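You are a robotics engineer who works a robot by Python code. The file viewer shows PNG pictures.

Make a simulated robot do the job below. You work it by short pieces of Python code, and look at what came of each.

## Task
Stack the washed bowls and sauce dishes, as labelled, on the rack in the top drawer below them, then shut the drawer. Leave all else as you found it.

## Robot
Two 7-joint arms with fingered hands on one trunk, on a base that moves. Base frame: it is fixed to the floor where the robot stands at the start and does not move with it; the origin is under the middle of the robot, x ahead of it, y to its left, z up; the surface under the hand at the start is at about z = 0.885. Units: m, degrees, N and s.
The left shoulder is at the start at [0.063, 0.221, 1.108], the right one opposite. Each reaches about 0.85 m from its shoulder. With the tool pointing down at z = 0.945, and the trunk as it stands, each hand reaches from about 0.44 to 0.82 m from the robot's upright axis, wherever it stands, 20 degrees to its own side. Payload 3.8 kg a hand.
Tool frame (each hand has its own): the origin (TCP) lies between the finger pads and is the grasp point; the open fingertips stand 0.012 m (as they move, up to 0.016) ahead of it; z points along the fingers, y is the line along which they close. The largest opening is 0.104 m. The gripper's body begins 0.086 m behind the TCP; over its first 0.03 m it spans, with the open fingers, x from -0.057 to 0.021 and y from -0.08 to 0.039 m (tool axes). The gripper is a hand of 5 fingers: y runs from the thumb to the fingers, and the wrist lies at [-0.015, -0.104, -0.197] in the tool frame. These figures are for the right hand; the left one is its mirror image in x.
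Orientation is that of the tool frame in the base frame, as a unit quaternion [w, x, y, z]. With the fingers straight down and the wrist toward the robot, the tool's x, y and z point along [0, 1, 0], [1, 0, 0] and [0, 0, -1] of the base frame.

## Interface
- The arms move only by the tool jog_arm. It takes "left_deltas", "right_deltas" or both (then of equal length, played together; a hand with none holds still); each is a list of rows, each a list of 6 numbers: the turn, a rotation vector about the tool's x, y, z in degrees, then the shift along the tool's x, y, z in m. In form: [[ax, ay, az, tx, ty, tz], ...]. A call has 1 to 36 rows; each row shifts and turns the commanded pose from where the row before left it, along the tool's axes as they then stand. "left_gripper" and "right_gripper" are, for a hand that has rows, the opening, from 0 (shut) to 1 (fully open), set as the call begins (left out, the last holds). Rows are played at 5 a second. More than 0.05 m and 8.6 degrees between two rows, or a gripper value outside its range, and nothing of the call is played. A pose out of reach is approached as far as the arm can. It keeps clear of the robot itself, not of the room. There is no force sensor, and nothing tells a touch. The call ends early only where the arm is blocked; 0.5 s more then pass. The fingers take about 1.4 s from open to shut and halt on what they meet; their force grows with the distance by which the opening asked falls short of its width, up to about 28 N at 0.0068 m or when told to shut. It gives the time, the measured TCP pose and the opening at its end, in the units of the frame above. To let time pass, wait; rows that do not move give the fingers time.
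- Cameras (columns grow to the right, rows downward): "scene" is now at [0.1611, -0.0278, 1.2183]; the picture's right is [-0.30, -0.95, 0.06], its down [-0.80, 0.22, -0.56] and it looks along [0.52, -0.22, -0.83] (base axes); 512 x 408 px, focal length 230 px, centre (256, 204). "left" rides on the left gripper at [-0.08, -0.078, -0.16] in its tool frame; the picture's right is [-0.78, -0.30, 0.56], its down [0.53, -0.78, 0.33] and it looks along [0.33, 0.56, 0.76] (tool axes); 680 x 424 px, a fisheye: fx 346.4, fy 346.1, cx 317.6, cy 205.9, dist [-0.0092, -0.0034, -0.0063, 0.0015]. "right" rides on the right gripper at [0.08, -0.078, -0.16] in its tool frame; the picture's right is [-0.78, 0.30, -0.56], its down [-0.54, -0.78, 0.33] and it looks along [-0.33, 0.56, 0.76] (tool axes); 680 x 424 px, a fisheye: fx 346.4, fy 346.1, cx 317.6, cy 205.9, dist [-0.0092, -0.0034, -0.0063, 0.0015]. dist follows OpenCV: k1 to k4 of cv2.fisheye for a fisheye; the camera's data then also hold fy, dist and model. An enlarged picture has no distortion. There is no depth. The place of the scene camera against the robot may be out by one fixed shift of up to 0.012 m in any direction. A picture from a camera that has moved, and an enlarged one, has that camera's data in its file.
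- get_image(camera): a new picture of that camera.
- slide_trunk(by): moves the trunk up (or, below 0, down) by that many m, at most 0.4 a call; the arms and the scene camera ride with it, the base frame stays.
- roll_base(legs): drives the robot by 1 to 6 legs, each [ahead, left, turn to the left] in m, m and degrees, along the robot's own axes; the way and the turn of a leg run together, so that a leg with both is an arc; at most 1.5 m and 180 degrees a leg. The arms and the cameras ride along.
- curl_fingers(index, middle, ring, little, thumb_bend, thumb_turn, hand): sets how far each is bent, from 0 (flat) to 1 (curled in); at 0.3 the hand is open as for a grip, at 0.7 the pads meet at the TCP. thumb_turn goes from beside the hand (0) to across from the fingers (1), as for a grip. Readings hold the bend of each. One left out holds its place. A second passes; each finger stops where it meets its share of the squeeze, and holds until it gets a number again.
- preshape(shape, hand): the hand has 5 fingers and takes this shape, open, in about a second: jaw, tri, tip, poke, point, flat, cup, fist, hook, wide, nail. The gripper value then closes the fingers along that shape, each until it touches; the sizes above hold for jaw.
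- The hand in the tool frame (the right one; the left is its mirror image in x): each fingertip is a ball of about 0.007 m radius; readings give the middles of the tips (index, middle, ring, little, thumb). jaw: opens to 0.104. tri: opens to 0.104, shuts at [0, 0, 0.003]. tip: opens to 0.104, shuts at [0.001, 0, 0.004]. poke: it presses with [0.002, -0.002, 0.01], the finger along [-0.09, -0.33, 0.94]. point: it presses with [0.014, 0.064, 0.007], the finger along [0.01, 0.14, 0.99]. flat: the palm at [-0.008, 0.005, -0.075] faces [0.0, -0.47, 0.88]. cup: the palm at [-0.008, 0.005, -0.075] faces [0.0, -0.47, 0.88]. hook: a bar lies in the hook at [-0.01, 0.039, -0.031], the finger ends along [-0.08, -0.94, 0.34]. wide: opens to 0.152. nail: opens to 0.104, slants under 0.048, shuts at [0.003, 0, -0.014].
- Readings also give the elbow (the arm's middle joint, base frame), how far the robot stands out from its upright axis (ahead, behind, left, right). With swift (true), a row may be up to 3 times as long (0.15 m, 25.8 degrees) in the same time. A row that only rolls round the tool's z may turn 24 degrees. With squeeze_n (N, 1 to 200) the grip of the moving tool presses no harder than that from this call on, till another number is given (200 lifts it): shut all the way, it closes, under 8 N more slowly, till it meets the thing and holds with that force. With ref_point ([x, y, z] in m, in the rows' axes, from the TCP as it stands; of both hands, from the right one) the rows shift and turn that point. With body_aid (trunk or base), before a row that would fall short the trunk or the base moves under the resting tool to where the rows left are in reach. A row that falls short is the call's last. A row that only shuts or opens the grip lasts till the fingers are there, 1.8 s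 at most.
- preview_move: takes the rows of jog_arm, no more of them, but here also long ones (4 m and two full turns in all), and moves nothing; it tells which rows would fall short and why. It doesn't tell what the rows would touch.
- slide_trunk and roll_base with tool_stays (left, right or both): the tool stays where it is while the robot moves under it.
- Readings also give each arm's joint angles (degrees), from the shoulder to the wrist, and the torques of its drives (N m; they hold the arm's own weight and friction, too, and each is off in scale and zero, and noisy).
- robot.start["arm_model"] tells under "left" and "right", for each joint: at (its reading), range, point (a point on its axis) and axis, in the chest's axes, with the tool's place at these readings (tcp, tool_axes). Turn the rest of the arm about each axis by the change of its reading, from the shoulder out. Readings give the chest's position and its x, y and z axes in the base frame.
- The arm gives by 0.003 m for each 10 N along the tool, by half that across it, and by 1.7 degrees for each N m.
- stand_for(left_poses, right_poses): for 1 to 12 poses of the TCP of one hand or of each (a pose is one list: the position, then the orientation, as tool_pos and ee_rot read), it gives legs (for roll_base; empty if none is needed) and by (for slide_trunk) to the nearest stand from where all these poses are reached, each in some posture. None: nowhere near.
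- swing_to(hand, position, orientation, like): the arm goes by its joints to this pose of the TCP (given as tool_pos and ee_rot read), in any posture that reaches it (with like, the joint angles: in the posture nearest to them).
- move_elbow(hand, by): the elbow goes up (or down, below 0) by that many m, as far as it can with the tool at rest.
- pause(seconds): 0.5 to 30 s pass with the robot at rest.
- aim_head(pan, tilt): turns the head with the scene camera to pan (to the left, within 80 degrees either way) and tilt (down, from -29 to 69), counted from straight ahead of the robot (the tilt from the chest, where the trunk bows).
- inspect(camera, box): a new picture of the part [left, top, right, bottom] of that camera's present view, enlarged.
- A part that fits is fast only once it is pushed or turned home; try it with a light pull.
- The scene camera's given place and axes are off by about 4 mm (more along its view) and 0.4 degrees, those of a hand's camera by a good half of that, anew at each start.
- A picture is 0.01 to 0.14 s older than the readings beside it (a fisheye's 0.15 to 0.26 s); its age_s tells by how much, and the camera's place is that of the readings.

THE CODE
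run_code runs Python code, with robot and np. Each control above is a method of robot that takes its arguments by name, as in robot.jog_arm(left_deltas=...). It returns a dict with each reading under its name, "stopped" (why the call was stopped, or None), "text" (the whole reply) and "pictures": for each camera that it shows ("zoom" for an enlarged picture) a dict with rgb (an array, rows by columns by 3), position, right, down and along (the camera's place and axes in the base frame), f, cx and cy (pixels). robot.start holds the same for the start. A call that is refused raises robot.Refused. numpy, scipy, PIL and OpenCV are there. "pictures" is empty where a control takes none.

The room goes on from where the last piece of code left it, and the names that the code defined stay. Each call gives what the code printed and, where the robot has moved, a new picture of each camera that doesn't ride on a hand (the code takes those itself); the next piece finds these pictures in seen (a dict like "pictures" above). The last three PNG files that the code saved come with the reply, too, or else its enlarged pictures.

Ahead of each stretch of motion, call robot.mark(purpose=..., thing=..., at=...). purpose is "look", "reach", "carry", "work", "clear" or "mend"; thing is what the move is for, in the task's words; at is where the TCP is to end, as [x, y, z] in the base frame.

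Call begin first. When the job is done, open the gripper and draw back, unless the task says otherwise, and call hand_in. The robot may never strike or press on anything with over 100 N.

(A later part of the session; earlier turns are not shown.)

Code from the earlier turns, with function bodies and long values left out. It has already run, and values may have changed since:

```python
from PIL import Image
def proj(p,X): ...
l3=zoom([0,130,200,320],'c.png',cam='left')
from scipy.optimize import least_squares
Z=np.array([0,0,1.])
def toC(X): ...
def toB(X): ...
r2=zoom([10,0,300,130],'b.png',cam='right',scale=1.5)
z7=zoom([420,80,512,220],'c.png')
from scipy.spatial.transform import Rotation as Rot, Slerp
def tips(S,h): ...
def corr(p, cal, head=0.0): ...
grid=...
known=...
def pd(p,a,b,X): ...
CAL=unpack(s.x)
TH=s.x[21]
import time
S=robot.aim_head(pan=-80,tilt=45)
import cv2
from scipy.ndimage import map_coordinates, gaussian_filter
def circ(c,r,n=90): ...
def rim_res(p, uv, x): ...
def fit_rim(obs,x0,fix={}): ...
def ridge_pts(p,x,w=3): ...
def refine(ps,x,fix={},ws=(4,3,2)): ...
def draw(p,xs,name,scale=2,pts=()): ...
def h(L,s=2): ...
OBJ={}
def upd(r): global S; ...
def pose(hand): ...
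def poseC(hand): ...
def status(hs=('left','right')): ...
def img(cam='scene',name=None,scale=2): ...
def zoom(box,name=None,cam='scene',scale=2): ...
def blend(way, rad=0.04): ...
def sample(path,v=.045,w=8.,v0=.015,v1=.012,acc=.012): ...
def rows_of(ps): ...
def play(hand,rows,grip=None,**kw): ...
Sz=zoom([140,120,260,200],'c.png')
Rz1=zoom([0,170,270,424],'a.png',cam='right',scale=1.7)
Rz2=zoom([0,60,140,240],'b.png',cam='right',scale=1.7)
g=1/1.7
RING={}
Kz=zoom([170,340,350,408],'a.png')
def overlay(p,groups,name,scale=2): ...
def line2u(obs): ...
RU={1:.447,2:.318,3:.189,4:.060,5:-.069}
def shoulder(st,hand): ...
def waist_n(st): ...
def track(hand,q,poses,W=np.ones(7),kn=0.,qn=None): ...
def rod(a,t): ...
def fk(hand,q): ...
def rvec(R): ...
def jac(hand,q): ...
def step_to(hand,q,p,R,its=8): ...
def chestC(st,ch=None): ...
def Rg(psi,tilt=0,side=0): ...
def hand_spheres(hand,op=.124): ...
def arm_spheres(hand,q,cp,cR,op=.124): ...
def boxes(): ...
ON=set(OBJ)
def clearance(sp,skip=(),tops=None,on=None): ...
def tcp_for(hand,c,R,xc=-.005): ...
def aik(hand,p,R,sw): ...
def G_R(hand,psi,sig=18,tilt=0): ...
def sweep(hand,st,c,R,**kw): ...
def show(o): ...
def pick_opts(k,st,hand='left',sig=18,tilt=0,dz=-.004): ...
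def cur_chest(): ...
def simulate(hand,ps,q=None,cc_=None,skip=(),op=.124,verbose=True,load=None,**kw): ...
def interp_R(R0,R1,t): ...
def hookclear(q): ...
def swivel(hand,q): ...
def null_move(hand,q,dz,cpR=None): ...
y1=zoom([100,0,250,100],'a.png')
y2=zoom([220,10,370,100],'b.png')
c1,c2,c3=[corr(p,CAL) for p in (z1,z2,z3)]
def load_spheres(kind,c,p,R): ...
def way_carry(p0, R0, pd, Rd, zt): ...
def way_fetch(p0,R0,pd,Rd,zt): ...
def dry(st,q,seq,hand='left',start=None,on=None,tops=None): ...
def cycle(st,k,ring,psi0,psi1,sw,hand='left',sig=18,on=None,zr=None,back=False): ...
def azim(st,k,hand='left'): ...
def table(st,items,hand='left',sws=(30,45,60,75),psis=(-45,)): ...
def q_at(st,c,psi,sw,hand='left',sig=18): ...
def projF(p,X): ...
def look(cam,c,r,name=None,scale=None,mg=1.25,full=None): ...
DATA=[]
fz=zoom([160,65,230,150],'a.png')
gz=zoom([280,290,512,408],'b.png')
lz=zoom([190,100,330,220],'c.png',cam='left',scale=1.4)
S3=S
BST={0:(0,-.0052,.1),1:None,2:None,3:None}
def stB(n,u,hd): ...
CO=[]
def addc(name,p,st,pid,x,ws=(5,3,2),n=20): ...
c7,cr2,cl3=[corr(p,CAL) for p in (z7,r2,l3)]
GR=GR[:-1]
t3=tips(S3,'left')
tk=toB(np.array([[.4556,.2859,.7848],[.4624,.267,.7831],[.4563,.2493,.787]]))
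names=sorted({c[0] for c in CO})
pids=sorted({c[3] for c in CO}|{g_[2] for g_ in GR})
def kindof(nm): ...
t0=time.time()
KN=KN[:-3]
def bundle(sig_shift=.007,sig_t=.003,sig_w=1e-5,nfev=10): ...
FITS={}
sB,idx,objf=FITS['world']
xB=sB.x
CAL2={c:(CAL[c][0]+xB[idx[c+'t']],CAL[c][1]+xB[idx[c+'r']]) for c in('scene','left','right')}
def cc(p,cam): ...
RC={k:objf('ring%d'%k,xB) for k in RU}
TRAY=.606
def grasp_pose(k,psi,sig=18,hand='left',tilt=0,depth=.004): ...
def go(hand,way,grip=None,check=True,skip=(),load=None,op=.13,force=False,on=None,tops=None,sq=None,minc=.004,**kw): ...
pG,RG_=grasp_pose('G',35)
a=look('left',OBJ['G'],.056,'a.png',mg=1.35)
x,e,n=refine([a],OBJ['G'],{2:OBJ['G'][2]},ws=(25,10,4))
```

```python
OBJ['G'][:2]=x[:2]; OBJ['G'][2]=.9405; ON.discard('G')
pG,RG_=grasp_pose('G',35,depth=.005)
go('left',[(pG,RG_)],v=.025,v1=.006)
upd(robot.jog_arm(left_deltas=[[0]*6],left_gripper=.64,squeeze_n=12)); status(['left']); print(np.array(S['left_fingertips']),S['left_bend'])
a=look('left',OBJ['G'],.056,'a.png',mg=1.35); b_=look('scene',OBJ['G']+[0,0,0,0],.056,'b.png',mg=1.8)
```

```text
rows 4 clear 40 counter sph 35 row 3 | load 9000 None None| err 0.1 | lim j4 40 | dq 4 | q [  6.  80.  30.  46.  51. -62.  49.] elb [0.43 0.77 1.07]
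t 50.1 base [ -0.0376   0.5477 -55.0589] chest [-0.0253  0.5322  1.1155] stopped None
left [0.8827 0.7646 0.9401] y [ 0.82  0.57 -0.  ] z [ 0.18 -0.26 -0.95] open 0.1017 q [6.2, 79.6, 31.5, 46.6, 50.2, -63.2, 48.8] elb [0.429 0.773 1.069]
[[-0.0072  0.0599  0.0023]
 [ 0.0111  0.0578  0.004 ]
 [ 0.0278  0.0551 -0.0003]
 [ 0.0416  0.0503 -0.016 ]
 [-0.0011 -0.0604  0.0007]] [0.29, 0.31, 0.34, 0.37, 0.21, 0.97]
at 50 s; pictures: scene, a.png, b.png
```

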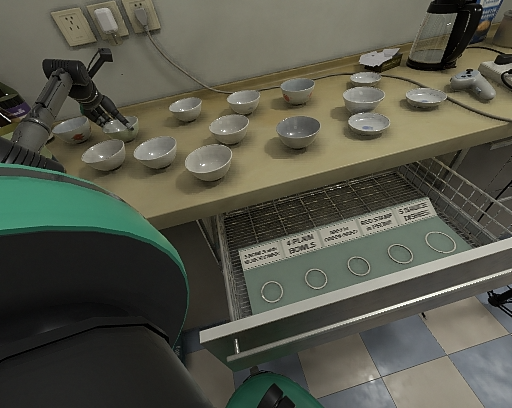

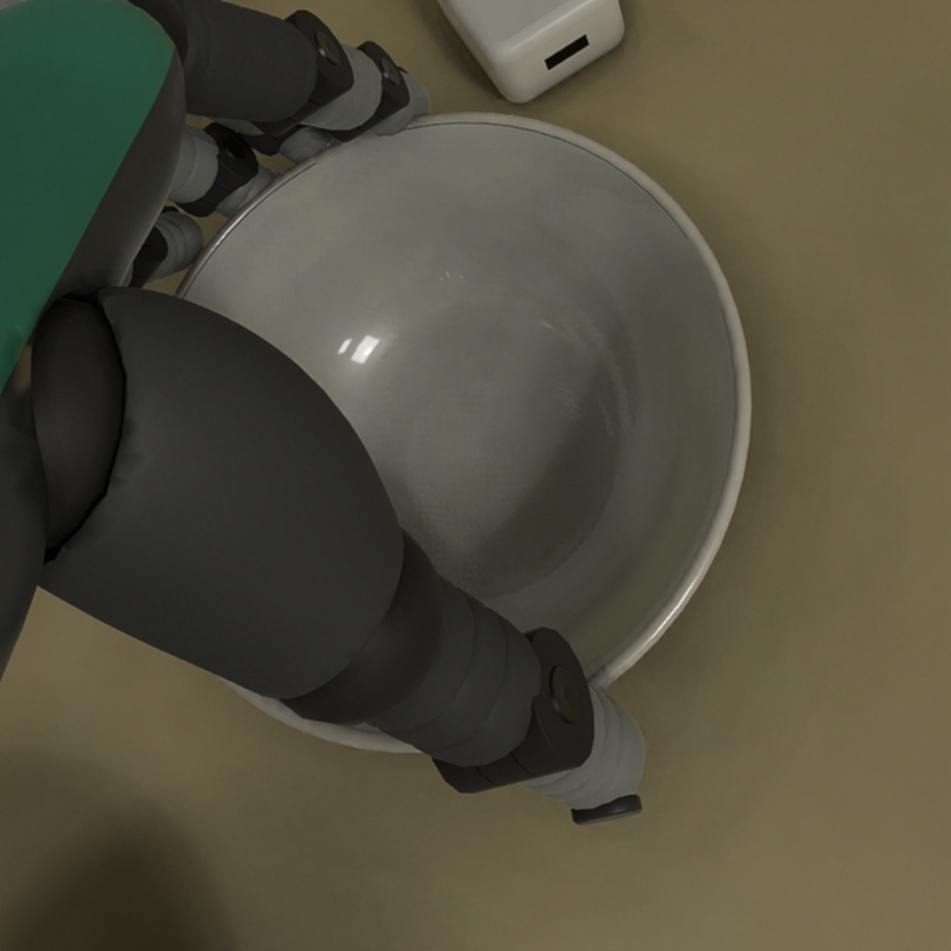

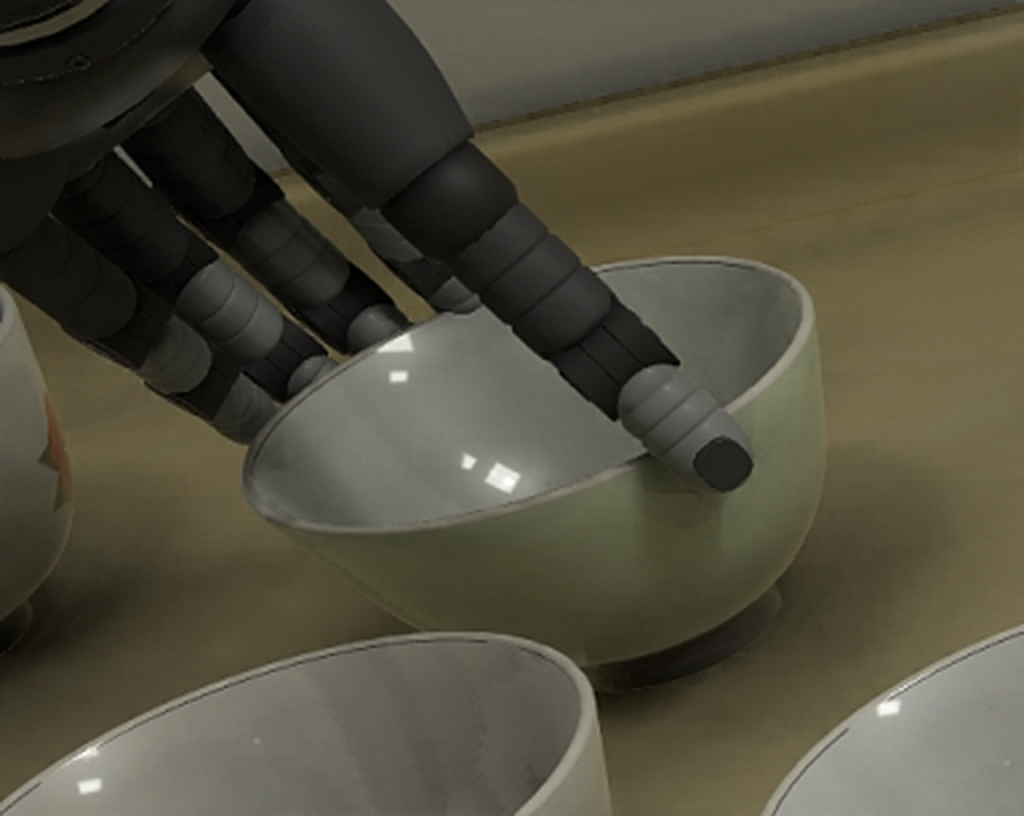

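```python
def circ5(x,r,n=90):
    a=np.linspace(0,2*np.pi,n,endpoint=False); Rt=Rot.from_rotvec([x[3],x[4],0]).as_matrix()
    return toB(x[:3]+np.stack([r*np.cos(a),r*np.sin(a),0*a],1)@Rt.T)
def ridge_on(p,X,w,thr=3):
    g=gaussian_filter(np.asarray(p['rgb'],float).mean(2),0.8)
    P=proj(p,X); T=np.roll(P,-1,0)-np.roll(P,1,0); T/=np.linalg.norm(T,axis=1)[:,None]; Nn=np.stack([T[:,1],-T[:,0]],1)
    dl=max(1.5,p['f']*.002/np.linalg.norm(X.mean(0)-p['position'])); ts=np.arange(-w,w+.01,.25); out=[]
    for q,nv in zip(P,Nn):
        if not(dl<q[0]<g.shape[1]-dl-1 and dl<q[1]<g.shape[0]-dl-1): continue
        f=lambda t:map_coordinates(g,[(q[1]+t*nv[1])-.5,(q[0]+t*nv[0])-.5],order=1,mode='nearest')
        v=f(ts); a,b=f(ts+dl),f(ts-dl); sc=v-np.maximum(a,b)*.7-.3*np.minimum(a,b); k=sc.argmax()
        if sc[k]>thr and 0<k<len(ts)-1 and v[k]>70: out.append(q+ts[k]*nv)
    return np.array(out).reshape(-1,2)
def cres(p,uv,X):
    P=proj(p,X); T=np.roll(P,-1,0)-np.roll(P,1,0); T/=np.linalg.norm(T,axis=1)[:,None]
    i=((uv[:,None]-P[None])**2).sum(-1).argmin(1); d=uv-P[i]; return d[:,0]*T[i,1]-d[:,1]*T[i,0]
def fit5(ps,x,r,ws=(.005,.002,.001),prior=(.01,.01,.004,.06,.06)):
    x0=np.array(x,float); x=x0.copy()
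    for w in ws:
        sc=[p['f']/np.linalg.norm(toB(x[:3])-p['position']) for p in ps]
        obs=[(p,ridge_on(p,circ5(x,r),max(2,w*s_)),s_) for p,s_ in zip(ps,sc)]; obs=[o for o in obs if len(o[1])>5]
        s=least_squares(lambda y:np.concatenate([cres(p,uv,circ5(y,r,180))/s_/.00025 for p,uv,s_ in obs]+[(y-x0)/prior]),x,loss='cauchy',x_scale=[.001]*3+[.02]*2); x=s.x
    return x,float(np.median(abs(s.fun[:-5]))*.25),[len(o[1]) for o in obs]
def draw5(p,xs,name,scale=1.4):
    overlay(p,[circ5(x,r,60) for x,r in xs],name,scale)
def inhand(hand,x):
    p,R=poseC(hand); nrm=Rot.from_rotvec([x[3],x[4],0]).apply(Z); return R.T@(x[:3]-p),R.T@nrm
def rep(hand,x,e,n):
    c,nr=inhand(hand,x); print('rim',x[:3],'tilt',np.degrees(x[3:5]).round(1),'in hand',(c*1000).round(1),nr.round(3),'e %.2f'%e,n)
RB=.0542
x5=np.r_[OBJ['G'][:3],0,0]; rep('left',*fit5([a],x5,RB)); rep('left',*fit5([a,b_],x5,RB))
robot.mark(purpose='carry',thing='green-sided bowl',at=toB([.363,.189,.66]).tolist())
p,R=poseC('left'); go('left',[(p+[0,0,.025],R)],check=False,v=.012,v0=.005); print(S['left_opening'],S['left_tool_pos'][2]); print(np.array(S['left_fingertips']))
x5[2]+=.025; a=look('left',x5,.056,'a.png',mg=1.35); b_=look('scene',x5-[0,0,.02,0,0],.056,'b.png',mg=1.9)
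rep('left',*fit5([a],x5,RB)); r_=fit5([a,b_],x5,RB); rep('left',*r_); draw5(a,[(r_[0],RB)],'a.png')
```

```text
rim [0.8791 0.7711 0.9418] tilt [-2.2  0.3] in hand [ 6.5  0.8 -3.9] [-0.285  0.026 -0.958] e 0.10 [59]
rim [0.879  0.7694 0.9412] tilt [ 0.4 -0.5] in hand [ 5.4 -0.3 -3. ] [-0.312 -0.011 -0.95 ] e 0.18 [36, 55]
0.1047 0.9638
[[-0.006   0.0594  0.0025]
 [ 0.0111  0.0578  0.004 ]
 [ 0.0269  0.0549 -0.0003]
 [ 0.0422  0.0509 -0.0164]
 [ 0.0014 -0.0598  0.001 ]]
rim [0.8788 0.7702 0.9651] tilt [-1.   0.6] in hand [ 6.3  0.5 -3.4] [-0.3    0.018 -0.954] e 0.09 [59]
rim [0.8789 0.7702 0.9649] tilt [ 1.5 -0. ] in hand [ 6.4  0.7 -3.3] [-0.329 -0.016 -0.944] e 0.15 [52, 53]
at 51 s; pictures: scene, b.png, a.png
```

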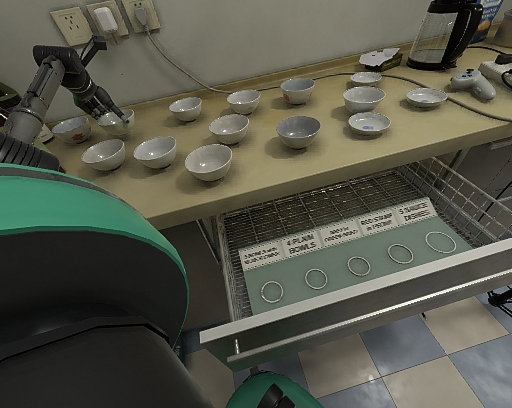

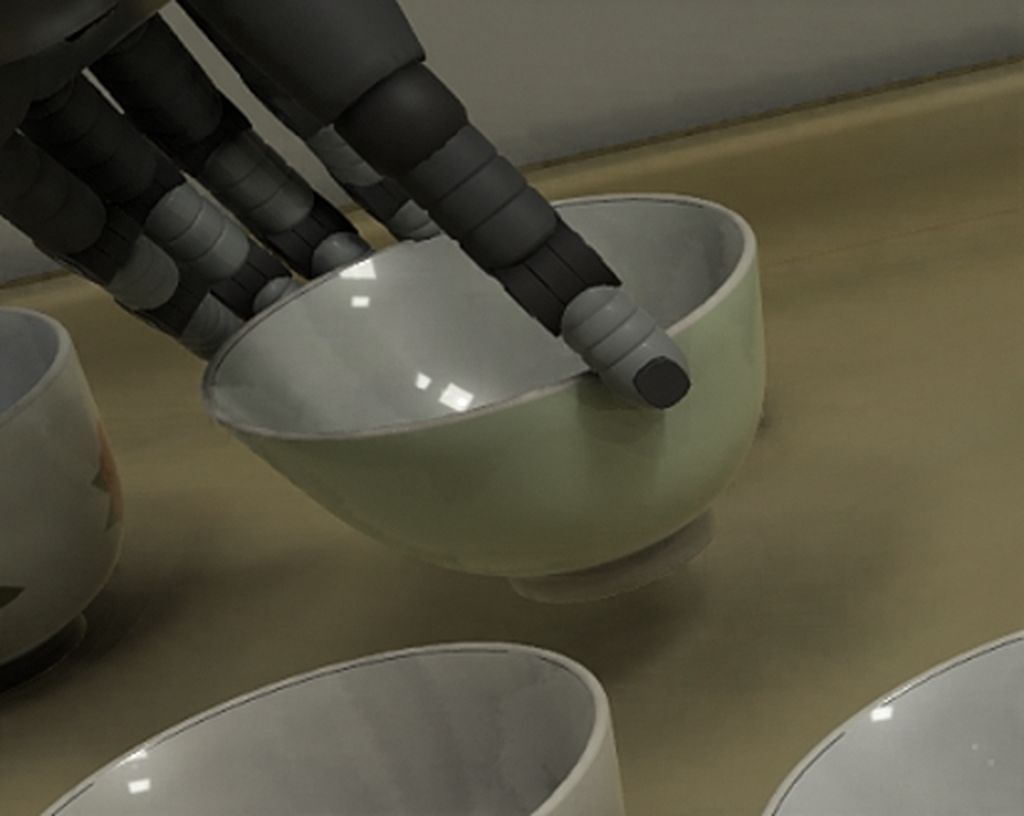

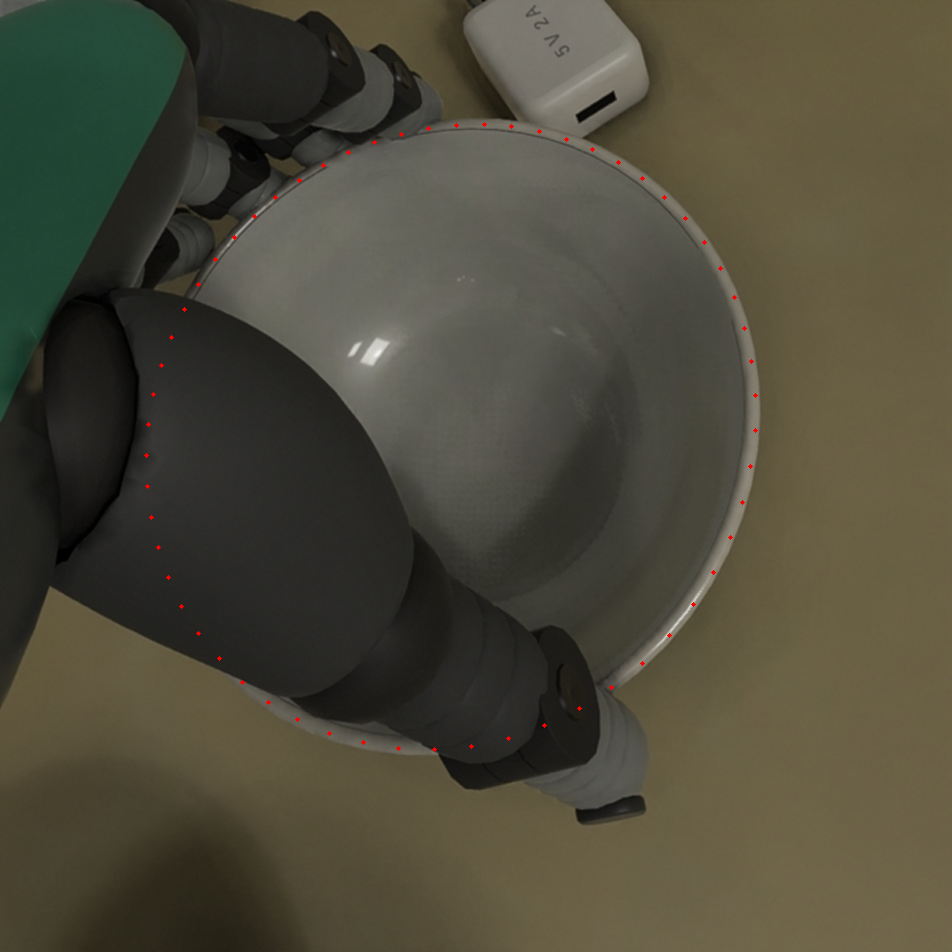

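```python
def held(hand,k,x):
    c,nr=inhand(hand,x); p,R=poseC(hand); return dict(k=k,c=c,n=nr,load=load_spheres('d' if k[0]=='d' else 'b',x[:3],p,R))
HELD={'left':held('left','G',r_[0])}
def place_pose(hand,c,psi,sig=18):
    R=G_R(hand,psi,sig); return np.array(c)-R@HELD[hand]['c'],R
zG=TRAY+.056
pd_,Rd=place_pose('left',[*RC[3][:2],zG+.075],-48)
p,R=poseC('left'); ps=sample(blend([(p,R)]+way_carry(p,R,pd_,Rd,1.022)),v=.04,acc=.008)
q=np.array(S['left_joint angles']); print(q,swivel('left',q))
for dz in(0,-.015,-.03,-.045):
    q1=null_move('left',q,dz); print(dz,q1.round(),round(swivel('left',q1)));simulate('left',ps,q1,load=HELD['left']['load'])
print(robot.preview_move(left_deltas=rows_of(ps))['text'])
```

```text
[  7.6  81.8  31.3  46.3  50.9 -65.4  48.2] 60.95108704218595
0 [  8.  82.  31.  46.  51. -65.  48.] 61
  rows 32 clear 29 counter sph 4 row 26 | load 22 F 13| err 0.1 | lim j6 14 | dq 21 | q [ 39.  45. -51. 111.  24. -60.  69.] elb [0.41 0.64 0.92]
-0.015 [ 20.  78.  29.  46.  43. -68.  45.] 51
  rows 32 clear 29 counter sph 3 row 27 | load 22 F 13| err 0.1 | lim j6 10 | dq 12 | q [ 33.  41. -43. 111.  23. -62.  64.] elb [0.39 0.64 0.9 ]
-0.03 [ 30.  74.  30.  46.  32. -71.  41.] 38
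  rows 32 clear 30 counter sph 3 row 25 | load 22 F 13| err 0.1 | lim j6 6 | dq 12 | q [ 27.  36. -36. 111.  21. -65.  58.] elb [0.36 0.64 0.88]
-0.045 [ 43.  67.  35.  46.  17. -74.  35.] 19
  rows 32 clear 29 counter sph 3 row 17 | load 22 F 13| err 0.1 | lim j6 0 | dq 12 | q [ 22.  29. -28. 111.  18. -67.  50.] elb [0.33 0.64 0.86]
every row is in reach
left fingertips at the last pose, as now bent (base frame): [[0.411, 0.046, 0.733], [0.425, 0.055, 0.726], [0.438, 0.066, 0.725], [0.453, 0.078, 0.735], [0.362, 0.155, 0.732]]
at 51 s; pictures: scene
```

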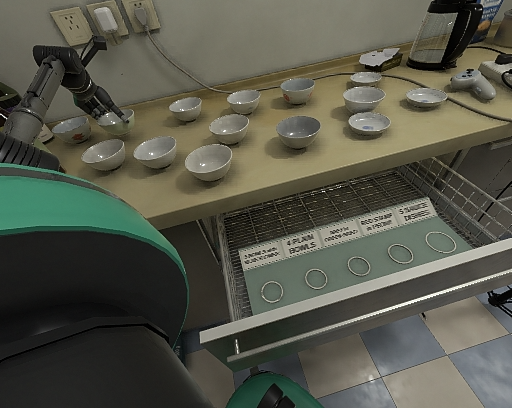

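```python
upd(robot.move_elbow(hand='left',by=-.02)); print(S['left_joint angles'])
p,R=poseC('left'); go('left',way_carry(p,R,pd_,Rd,1.022),load=HELD['left']['load'],v=.04,acc=.008); status(['left']); print(S['left_opening'])
def see_held(hand,r=RB,scene=True,name='a.png'):
    p,R=poseC(hand); H=HELD[hand]; nr=R@H['n']; x=np.r_[p+R@H['c'],-nr[1],nr[0]]
    a=look(hand,x,.056,mg=1.35); ps=[a]
    res=fit5([a],x,r); rep(hand,*res)
    if name: draw5(a,[(res[0],r)],name)
    return res[0],a
xh,a=see_held('left'); img('left','b.png',1.6); b_=look('scene',xh-[0,0,.05,0,0],.056,'c.png',mg=2.4)
```

```text
[17.7, 78.5, 30.4, 46.7, 43.5, -68.1, 45.1]
  rows 32 clear 26 counter sph 3 row 27 | load 22 Bf 8| err 0.1 | lim j6 10 | dq 12 | q [ 34.  42. -44. 112.  23. -63.  65.] elb [0.39 0.64 0.9 ]
t 59.2 base [ -0.0376   0.5477 -55.0589] chest [-0.0238  0.5305  1.1141] stopped None
left [0.3579 0.185  0.7346] y [ 0.67 -0.74 -0.01] z [-0.23 -0.2  -0.95] open 0.0966 q [33.4, 41.6, -43.5, 111.0, 23.3, -62.5, 64.1] elb [0.39  0.639 0.901]
0.0966
rim [0.366  0.1878 0.7352] tilt [-1.4 -5.1] in hand [ 7.3  3.3 -3. ] [-0.354 -0.084 -0.931] e 0.14 [15]
at 59 s; pictures: scene, a.png, b.png, c.png
```

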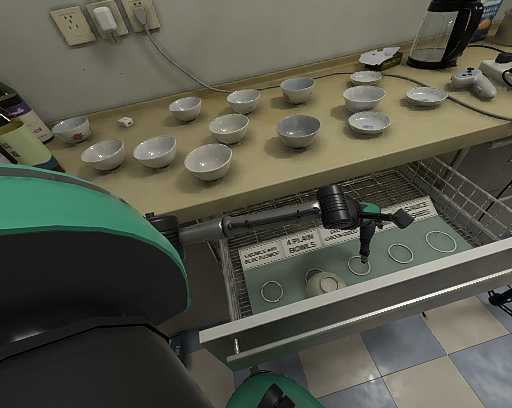

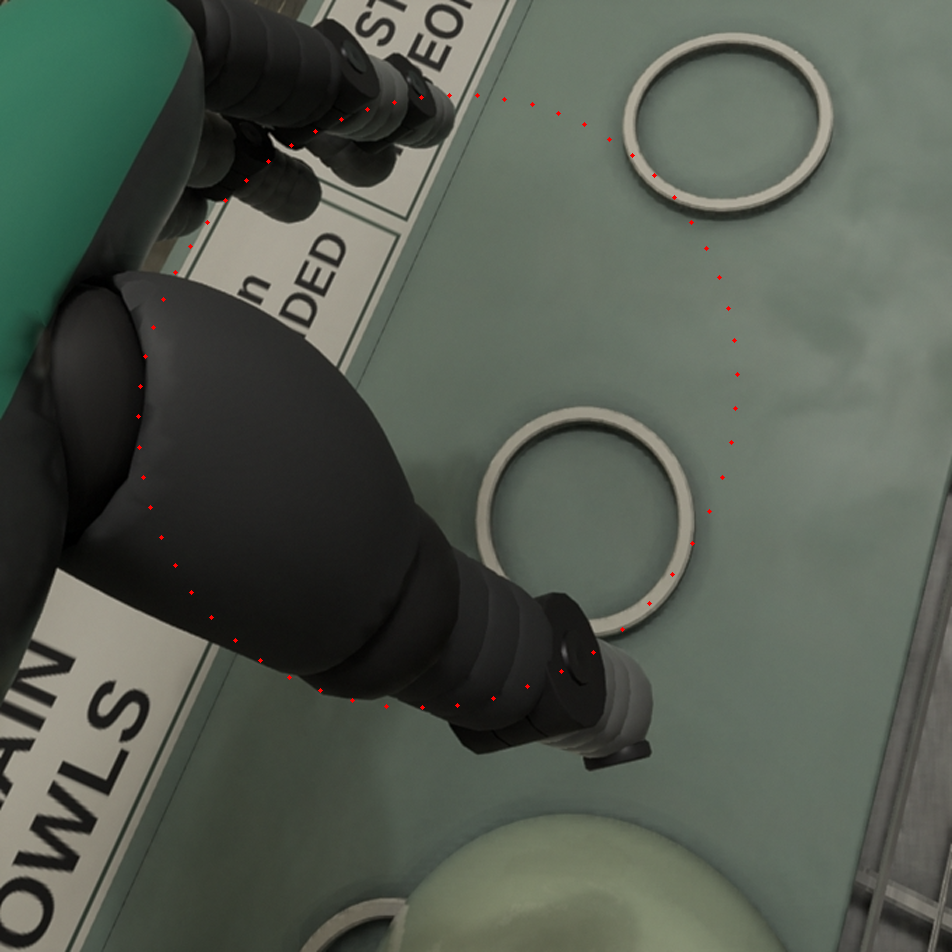

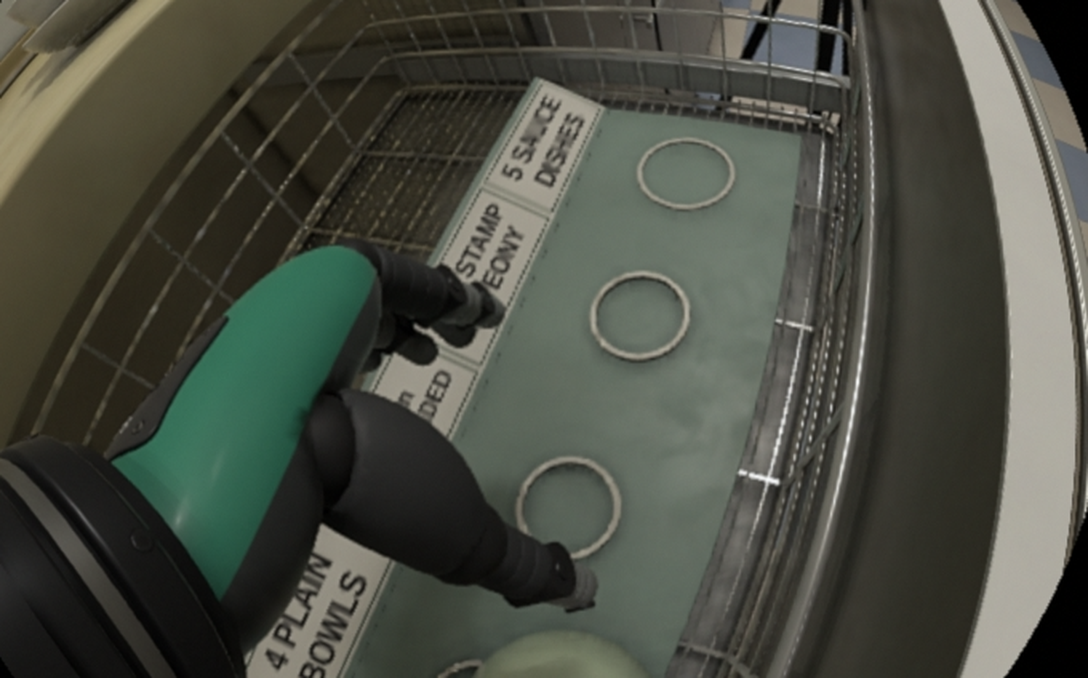

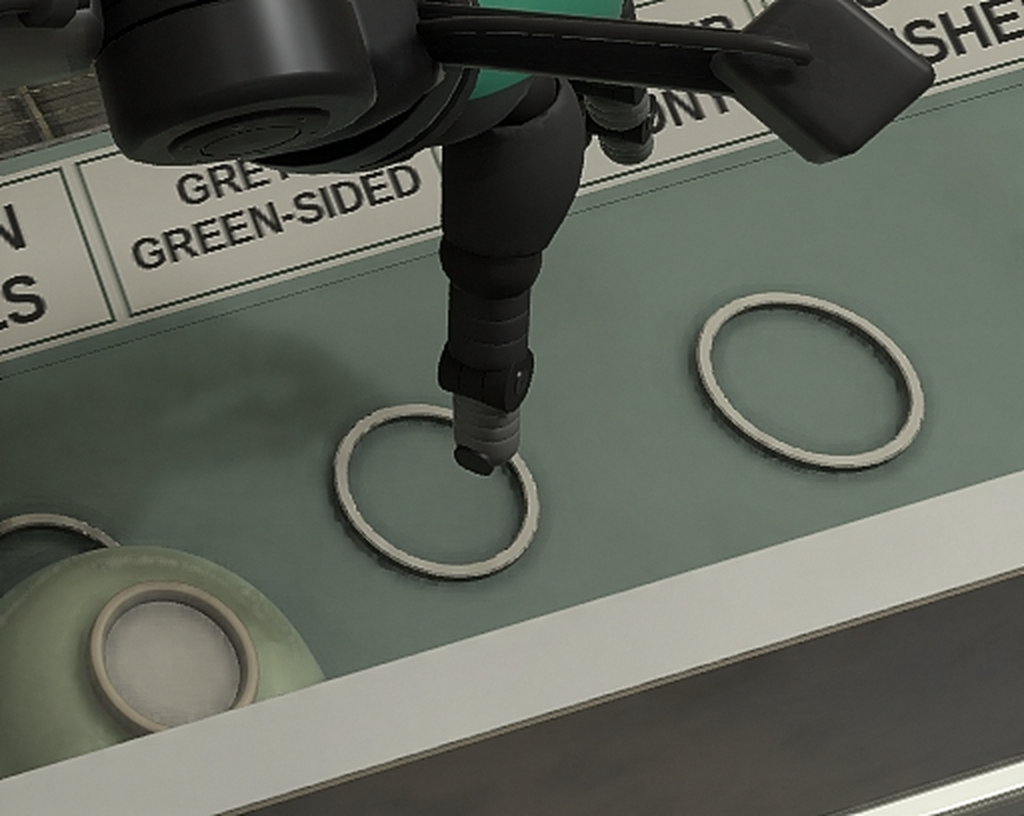

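```python
HELD={}
fs=img('scene'); fl=img('left')
for k_ in('F','Wm','Grey','Bf','W2','Red','Wb','Bf2'):
    a=look('scene',OBJ[k_],.056,full=fs); x,e,n=refine([a],OBJ[k_],{2:OBJ[k_][2]},ws=(12,5,3)); print(k_,((x-OBJ[k_])*1000).round(1),round(e,2),n)
m1=zoom([290,255,360,310],'a.png'); m2=zoom([270,370,450,424],'b.png',cam='left',scale=1.4); m3=img('right','c.png',1.6)
print(S['left_fingertips'],S['left_bend'])
```

```text
F [-0. -1.  0. -0.] 0.28 [90]
Wm [-0.1 -0.9  0.   0. ] 0.23 [90]
Grey [ 0.  -1.2  0.   0.1] 0.51 [90]
Bf [-0.3 -1.   0.   0.1] 0.28 [83]
W2 [-0.2 -0.8  0.   0.2] 0.47 [86]
Red [-0.4 -0.6  0.   0.5] 0.5 [85]
Wb [-0.  -0.9  0.  -0.1] 0.37 [85]
Bf2 [-0.2 -1.   0.  -0.1] 0.28 [85]
[[-0.0052, 0.0552, 0.0038], [0.0105, 0.0559, 0.0048], [0.0282, 0.0558, -0.0001], [0.0433, 0.0554, -0.0186], [-0.0002, -0.056, 0.0025]] [0.32, 0.32, 0.33, 0.33, 0.34, 0.97]
at 59 s; pictures: a.png, b.png, c.png
```

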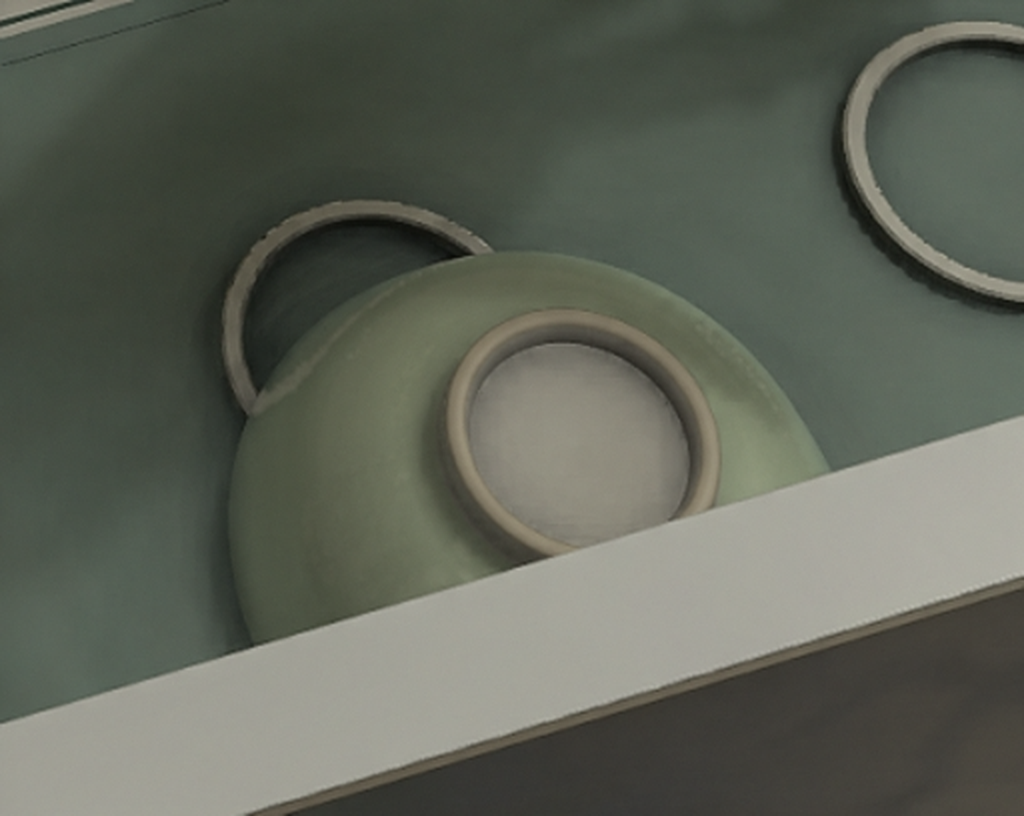

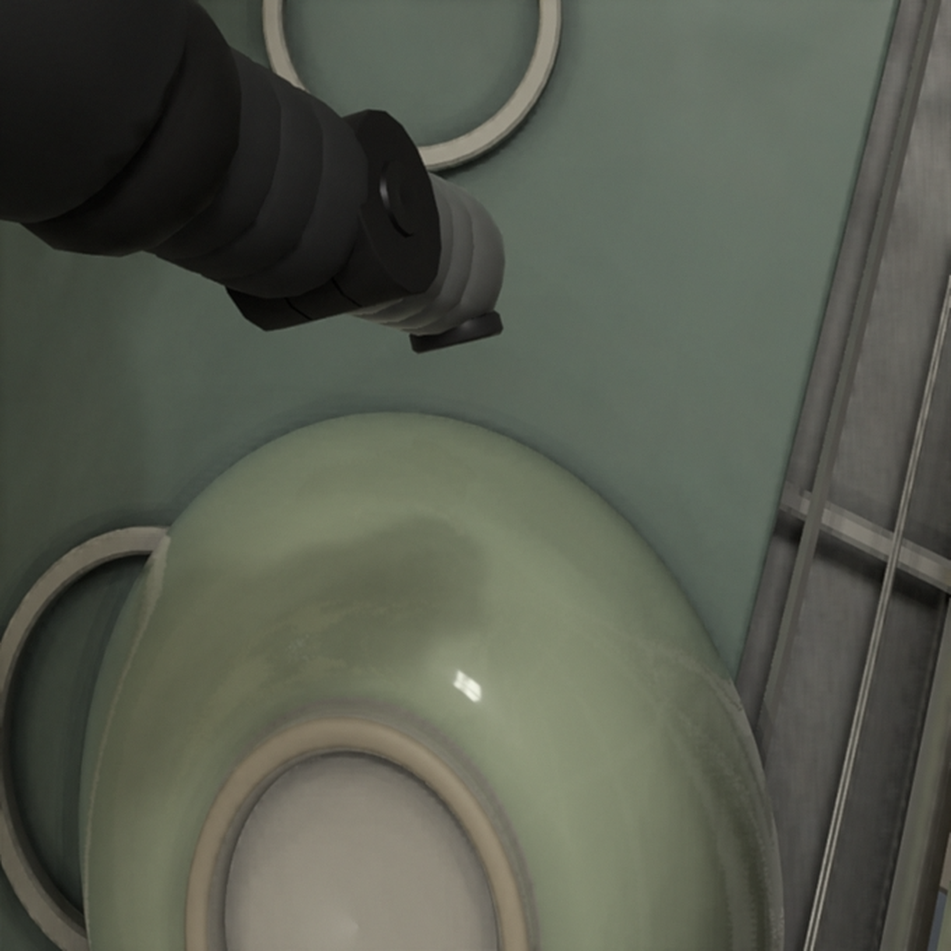

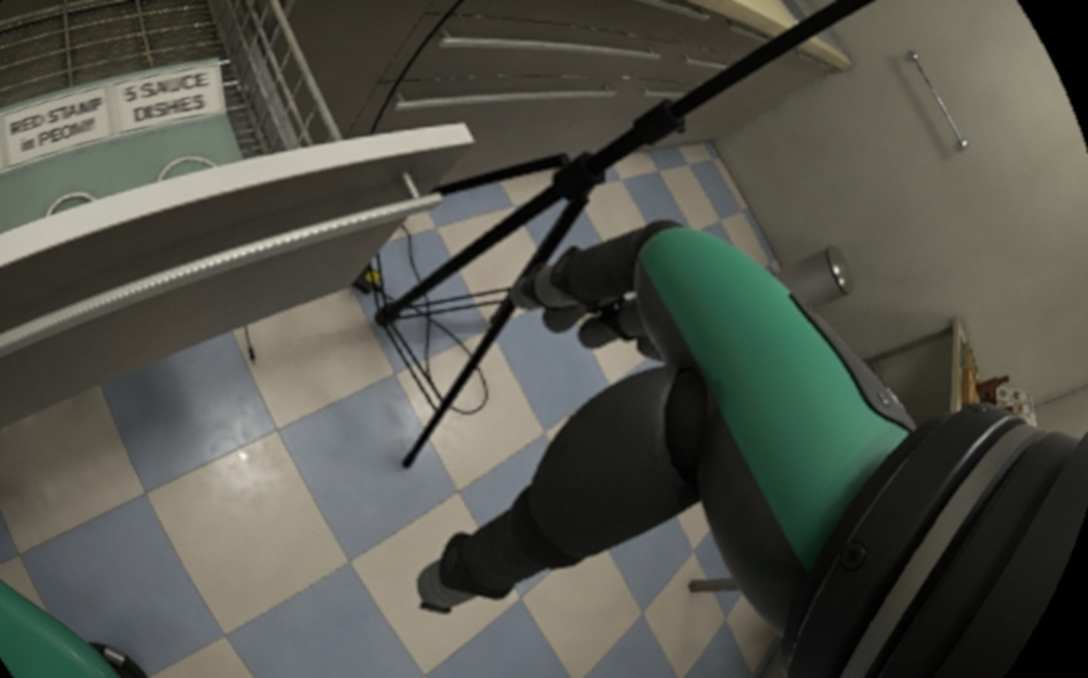

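```python
fs=img('scene')
gF=look('scene',OBJ['Grey']+[0,0,-.02,0],.056,'a.png',mg=1.3,full=fs); gD=look('scene',OBJ['dC']+[0,0,-.01,0],.05,'b.png',mg=1.3,full=fs)
def profile_overlay(p,c,prof,name,scale=2):
    im=cv2.resize(np.asarray(p['rgb']).astype('uint8'),None,fx=scale,fy=scale,interpolation=cv2.INTER_CUBIC); im=np.clip(im*1.4,0,255).astype('uint8')
    for dz,r in prof:
        cv2.polylines(im,[(proj(p,circ([c[0],c[1],c[2]+dz],r,120))*scale).astype('int32')],True,(255,0,0),1)
    Image.fromarray(im).save(name)
xF=refine([y2],OBJ['F'],{2:.941},ws=(5,3,2))[0]; xD=refine([y1],OBJ['dL'],{2:.912},ws=(5,3,2))[0]
def crop(p,box):
    q=dict(p); q['rgb']=p['rgb'][box[1]:box[3],box[0]:box[2]]; q['cx']=p['cx']-box[0]; q['cy']=p['cy']-box[1]; return q
PB_=[(-.001,.0558),(-.01,.0535),(-.02,.0505),(-.03,.046),(-.04,.039),(-.047,.03),(-.056,.0215)]
PD_=[(-.001,.051),(-.008,.048),(-.016,.0425),(-.022,.035),(-.027,.029)]
profile_overlay(crop(y2,(145,195,305,325)),xF,PB_,'a.png',7); profile_overlay(crop(y1,(205,230,340,320)),xD,PD_,'b.png',8)
o=[(m1,h([(457,425),(560,324),(708,455),(500,525),(650,350)])),(m2,h([(205,900),(335,737),(505,900),(250,775),(440,780)],1.4))]
print('foot',fit_rim(o,[.33,.30,.663,.02]))
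x,e,n=fit5([m1,m2],np.r_[fit_rim(o,[.33,.30,.663,.02])[0][:3],0,0],.0195,ws=(.002,.001),prior=(.01,.01,.01,.1,.1)); print(x,np.degrees(x[3:]),e,n); draw5(m1,[(x,.0195)],'c.png',2); FOOT=x
```

```text
foot (array([0.3143, 0.3046, 0.6621, 0.0206]), 1.1316634179369056)
[ 0.304   0.3125  0.6913 -0.0223 -0.0465] [-1.2782 -2.6621] 0.06401554830904135 [77]
at 59 s; pictures: a.png, b.png, c.png
```

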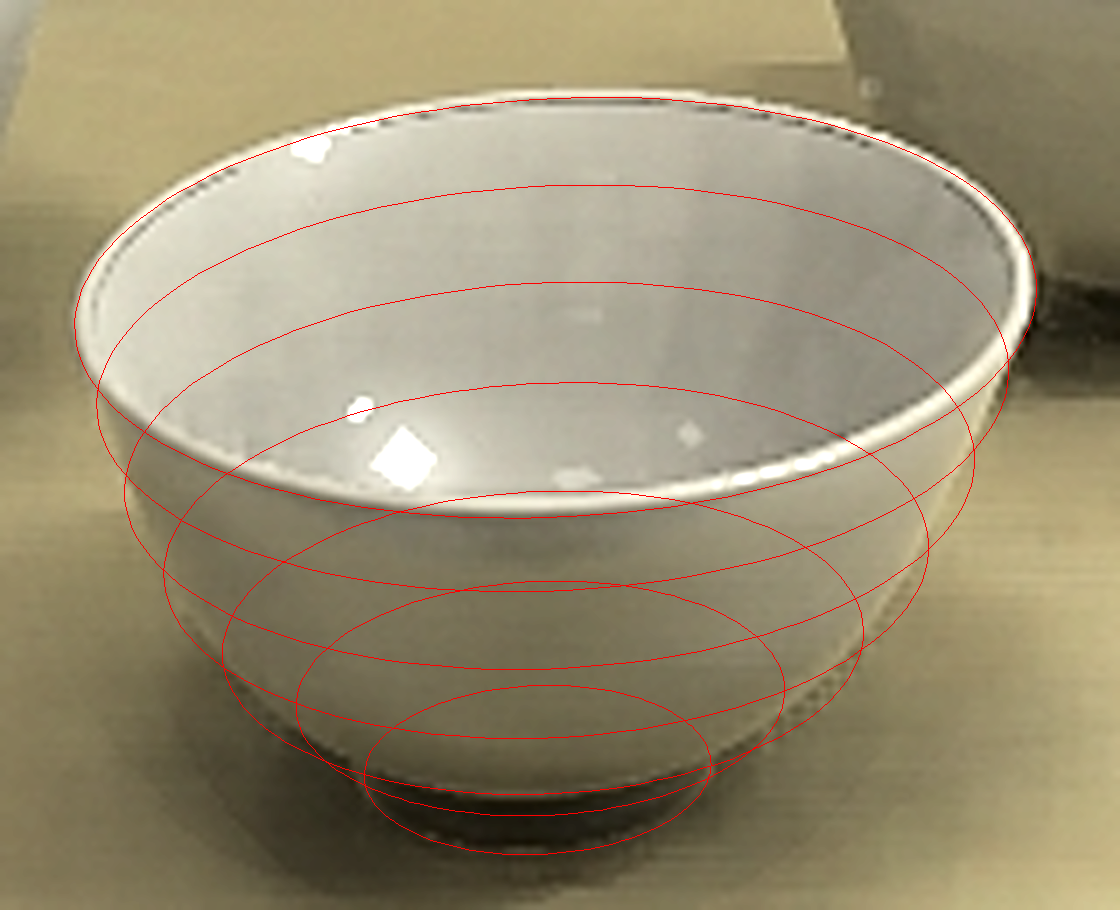

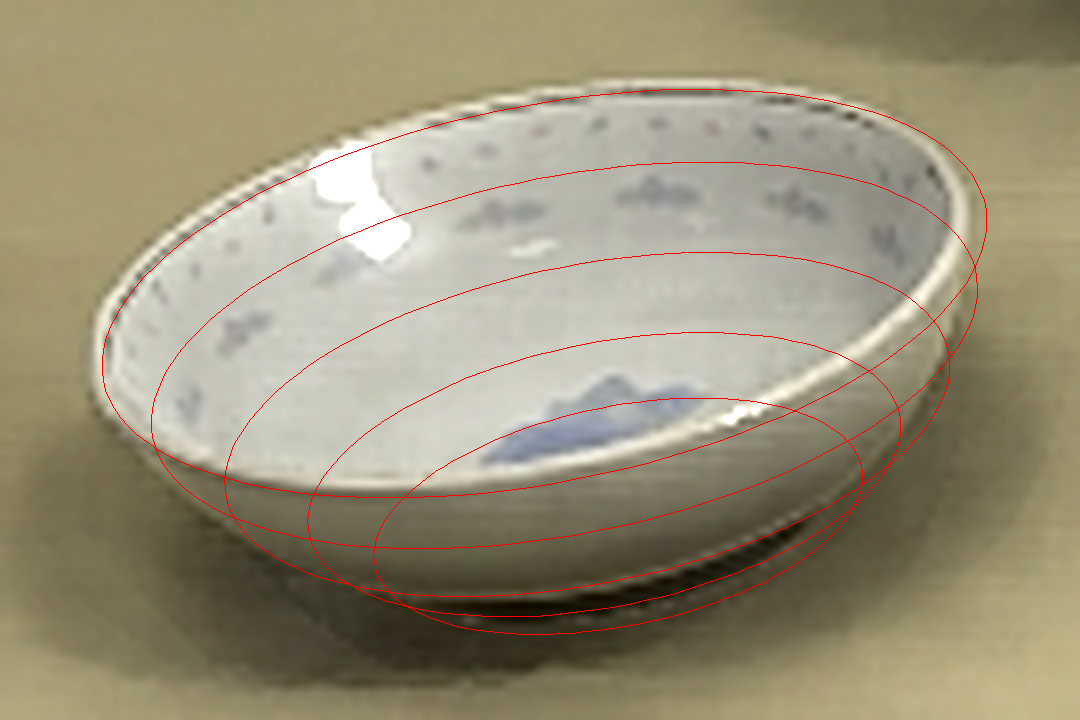

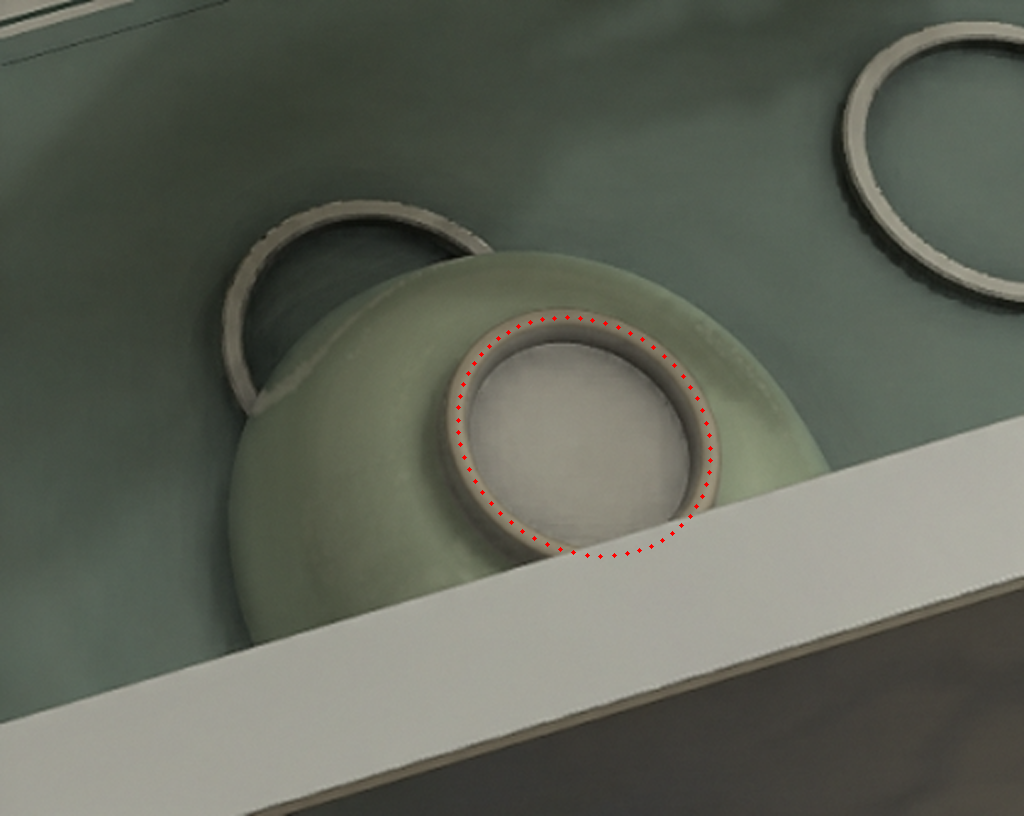

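```python
robot.mark(purpose='mend',thing='green-sided bowl: shape a surer grip')
upd(robot.aim_head(pan=-12,tilt=40))
upd(robot.curl_fingers(index=.8,middle=.8,ring=1.,little=1.,thumb_bend=.56,hand='right')); upd(robot.pause(seconds=.5))
print(np.array(S['right_fingertips']),S['right_bend'],S['right_opening'])
p,R=pose('right'); fs=img('scene'); uv=proj(fs,p+R@[0,0,-.025]); print(uv)
hs=zoom([uv[0]-35,uv[1]-30,uv[0]+35,uv[1]+30],'a.png'); hr=zoom([250,130,450,330],'b.png',cam='right',scale=1.5)
print(proj(hs,tips(S,'right'))*2,proj(hr,tips(S,'right'))*1.5); print(R.T@(hs['position']-p))
```

```text
[[ 0.0061  0.0022  0.0019]
 [-0.0103 -0.0078 -0.0144]
 [-0.0246 -0.0125 -0.0175]
 [-0.0342 -0.009  -0.0207]
 [ 0.0045 -0.027   0.0032]] [0.72, 0.79, 0.79, 0.77, 0.55, 0.98] 0.0139
[332.4674 130.2364]
[[426.4097 558.1981]
 [582.1161 496.2454]
 [689.5136 488.1538]
 [744.9211 450.7165]
 [509.0925 679.0408]] [[285.3414 638.125 ]
 [454.1732 758.3974]
 [558.5611 852.8305]
 [647.4234 857.9172]
 [205.9165 881.7857]]
[ 0.245  -0.3713 -0.2859]
at 63 s; pictures: scene, a.png, b.png
```

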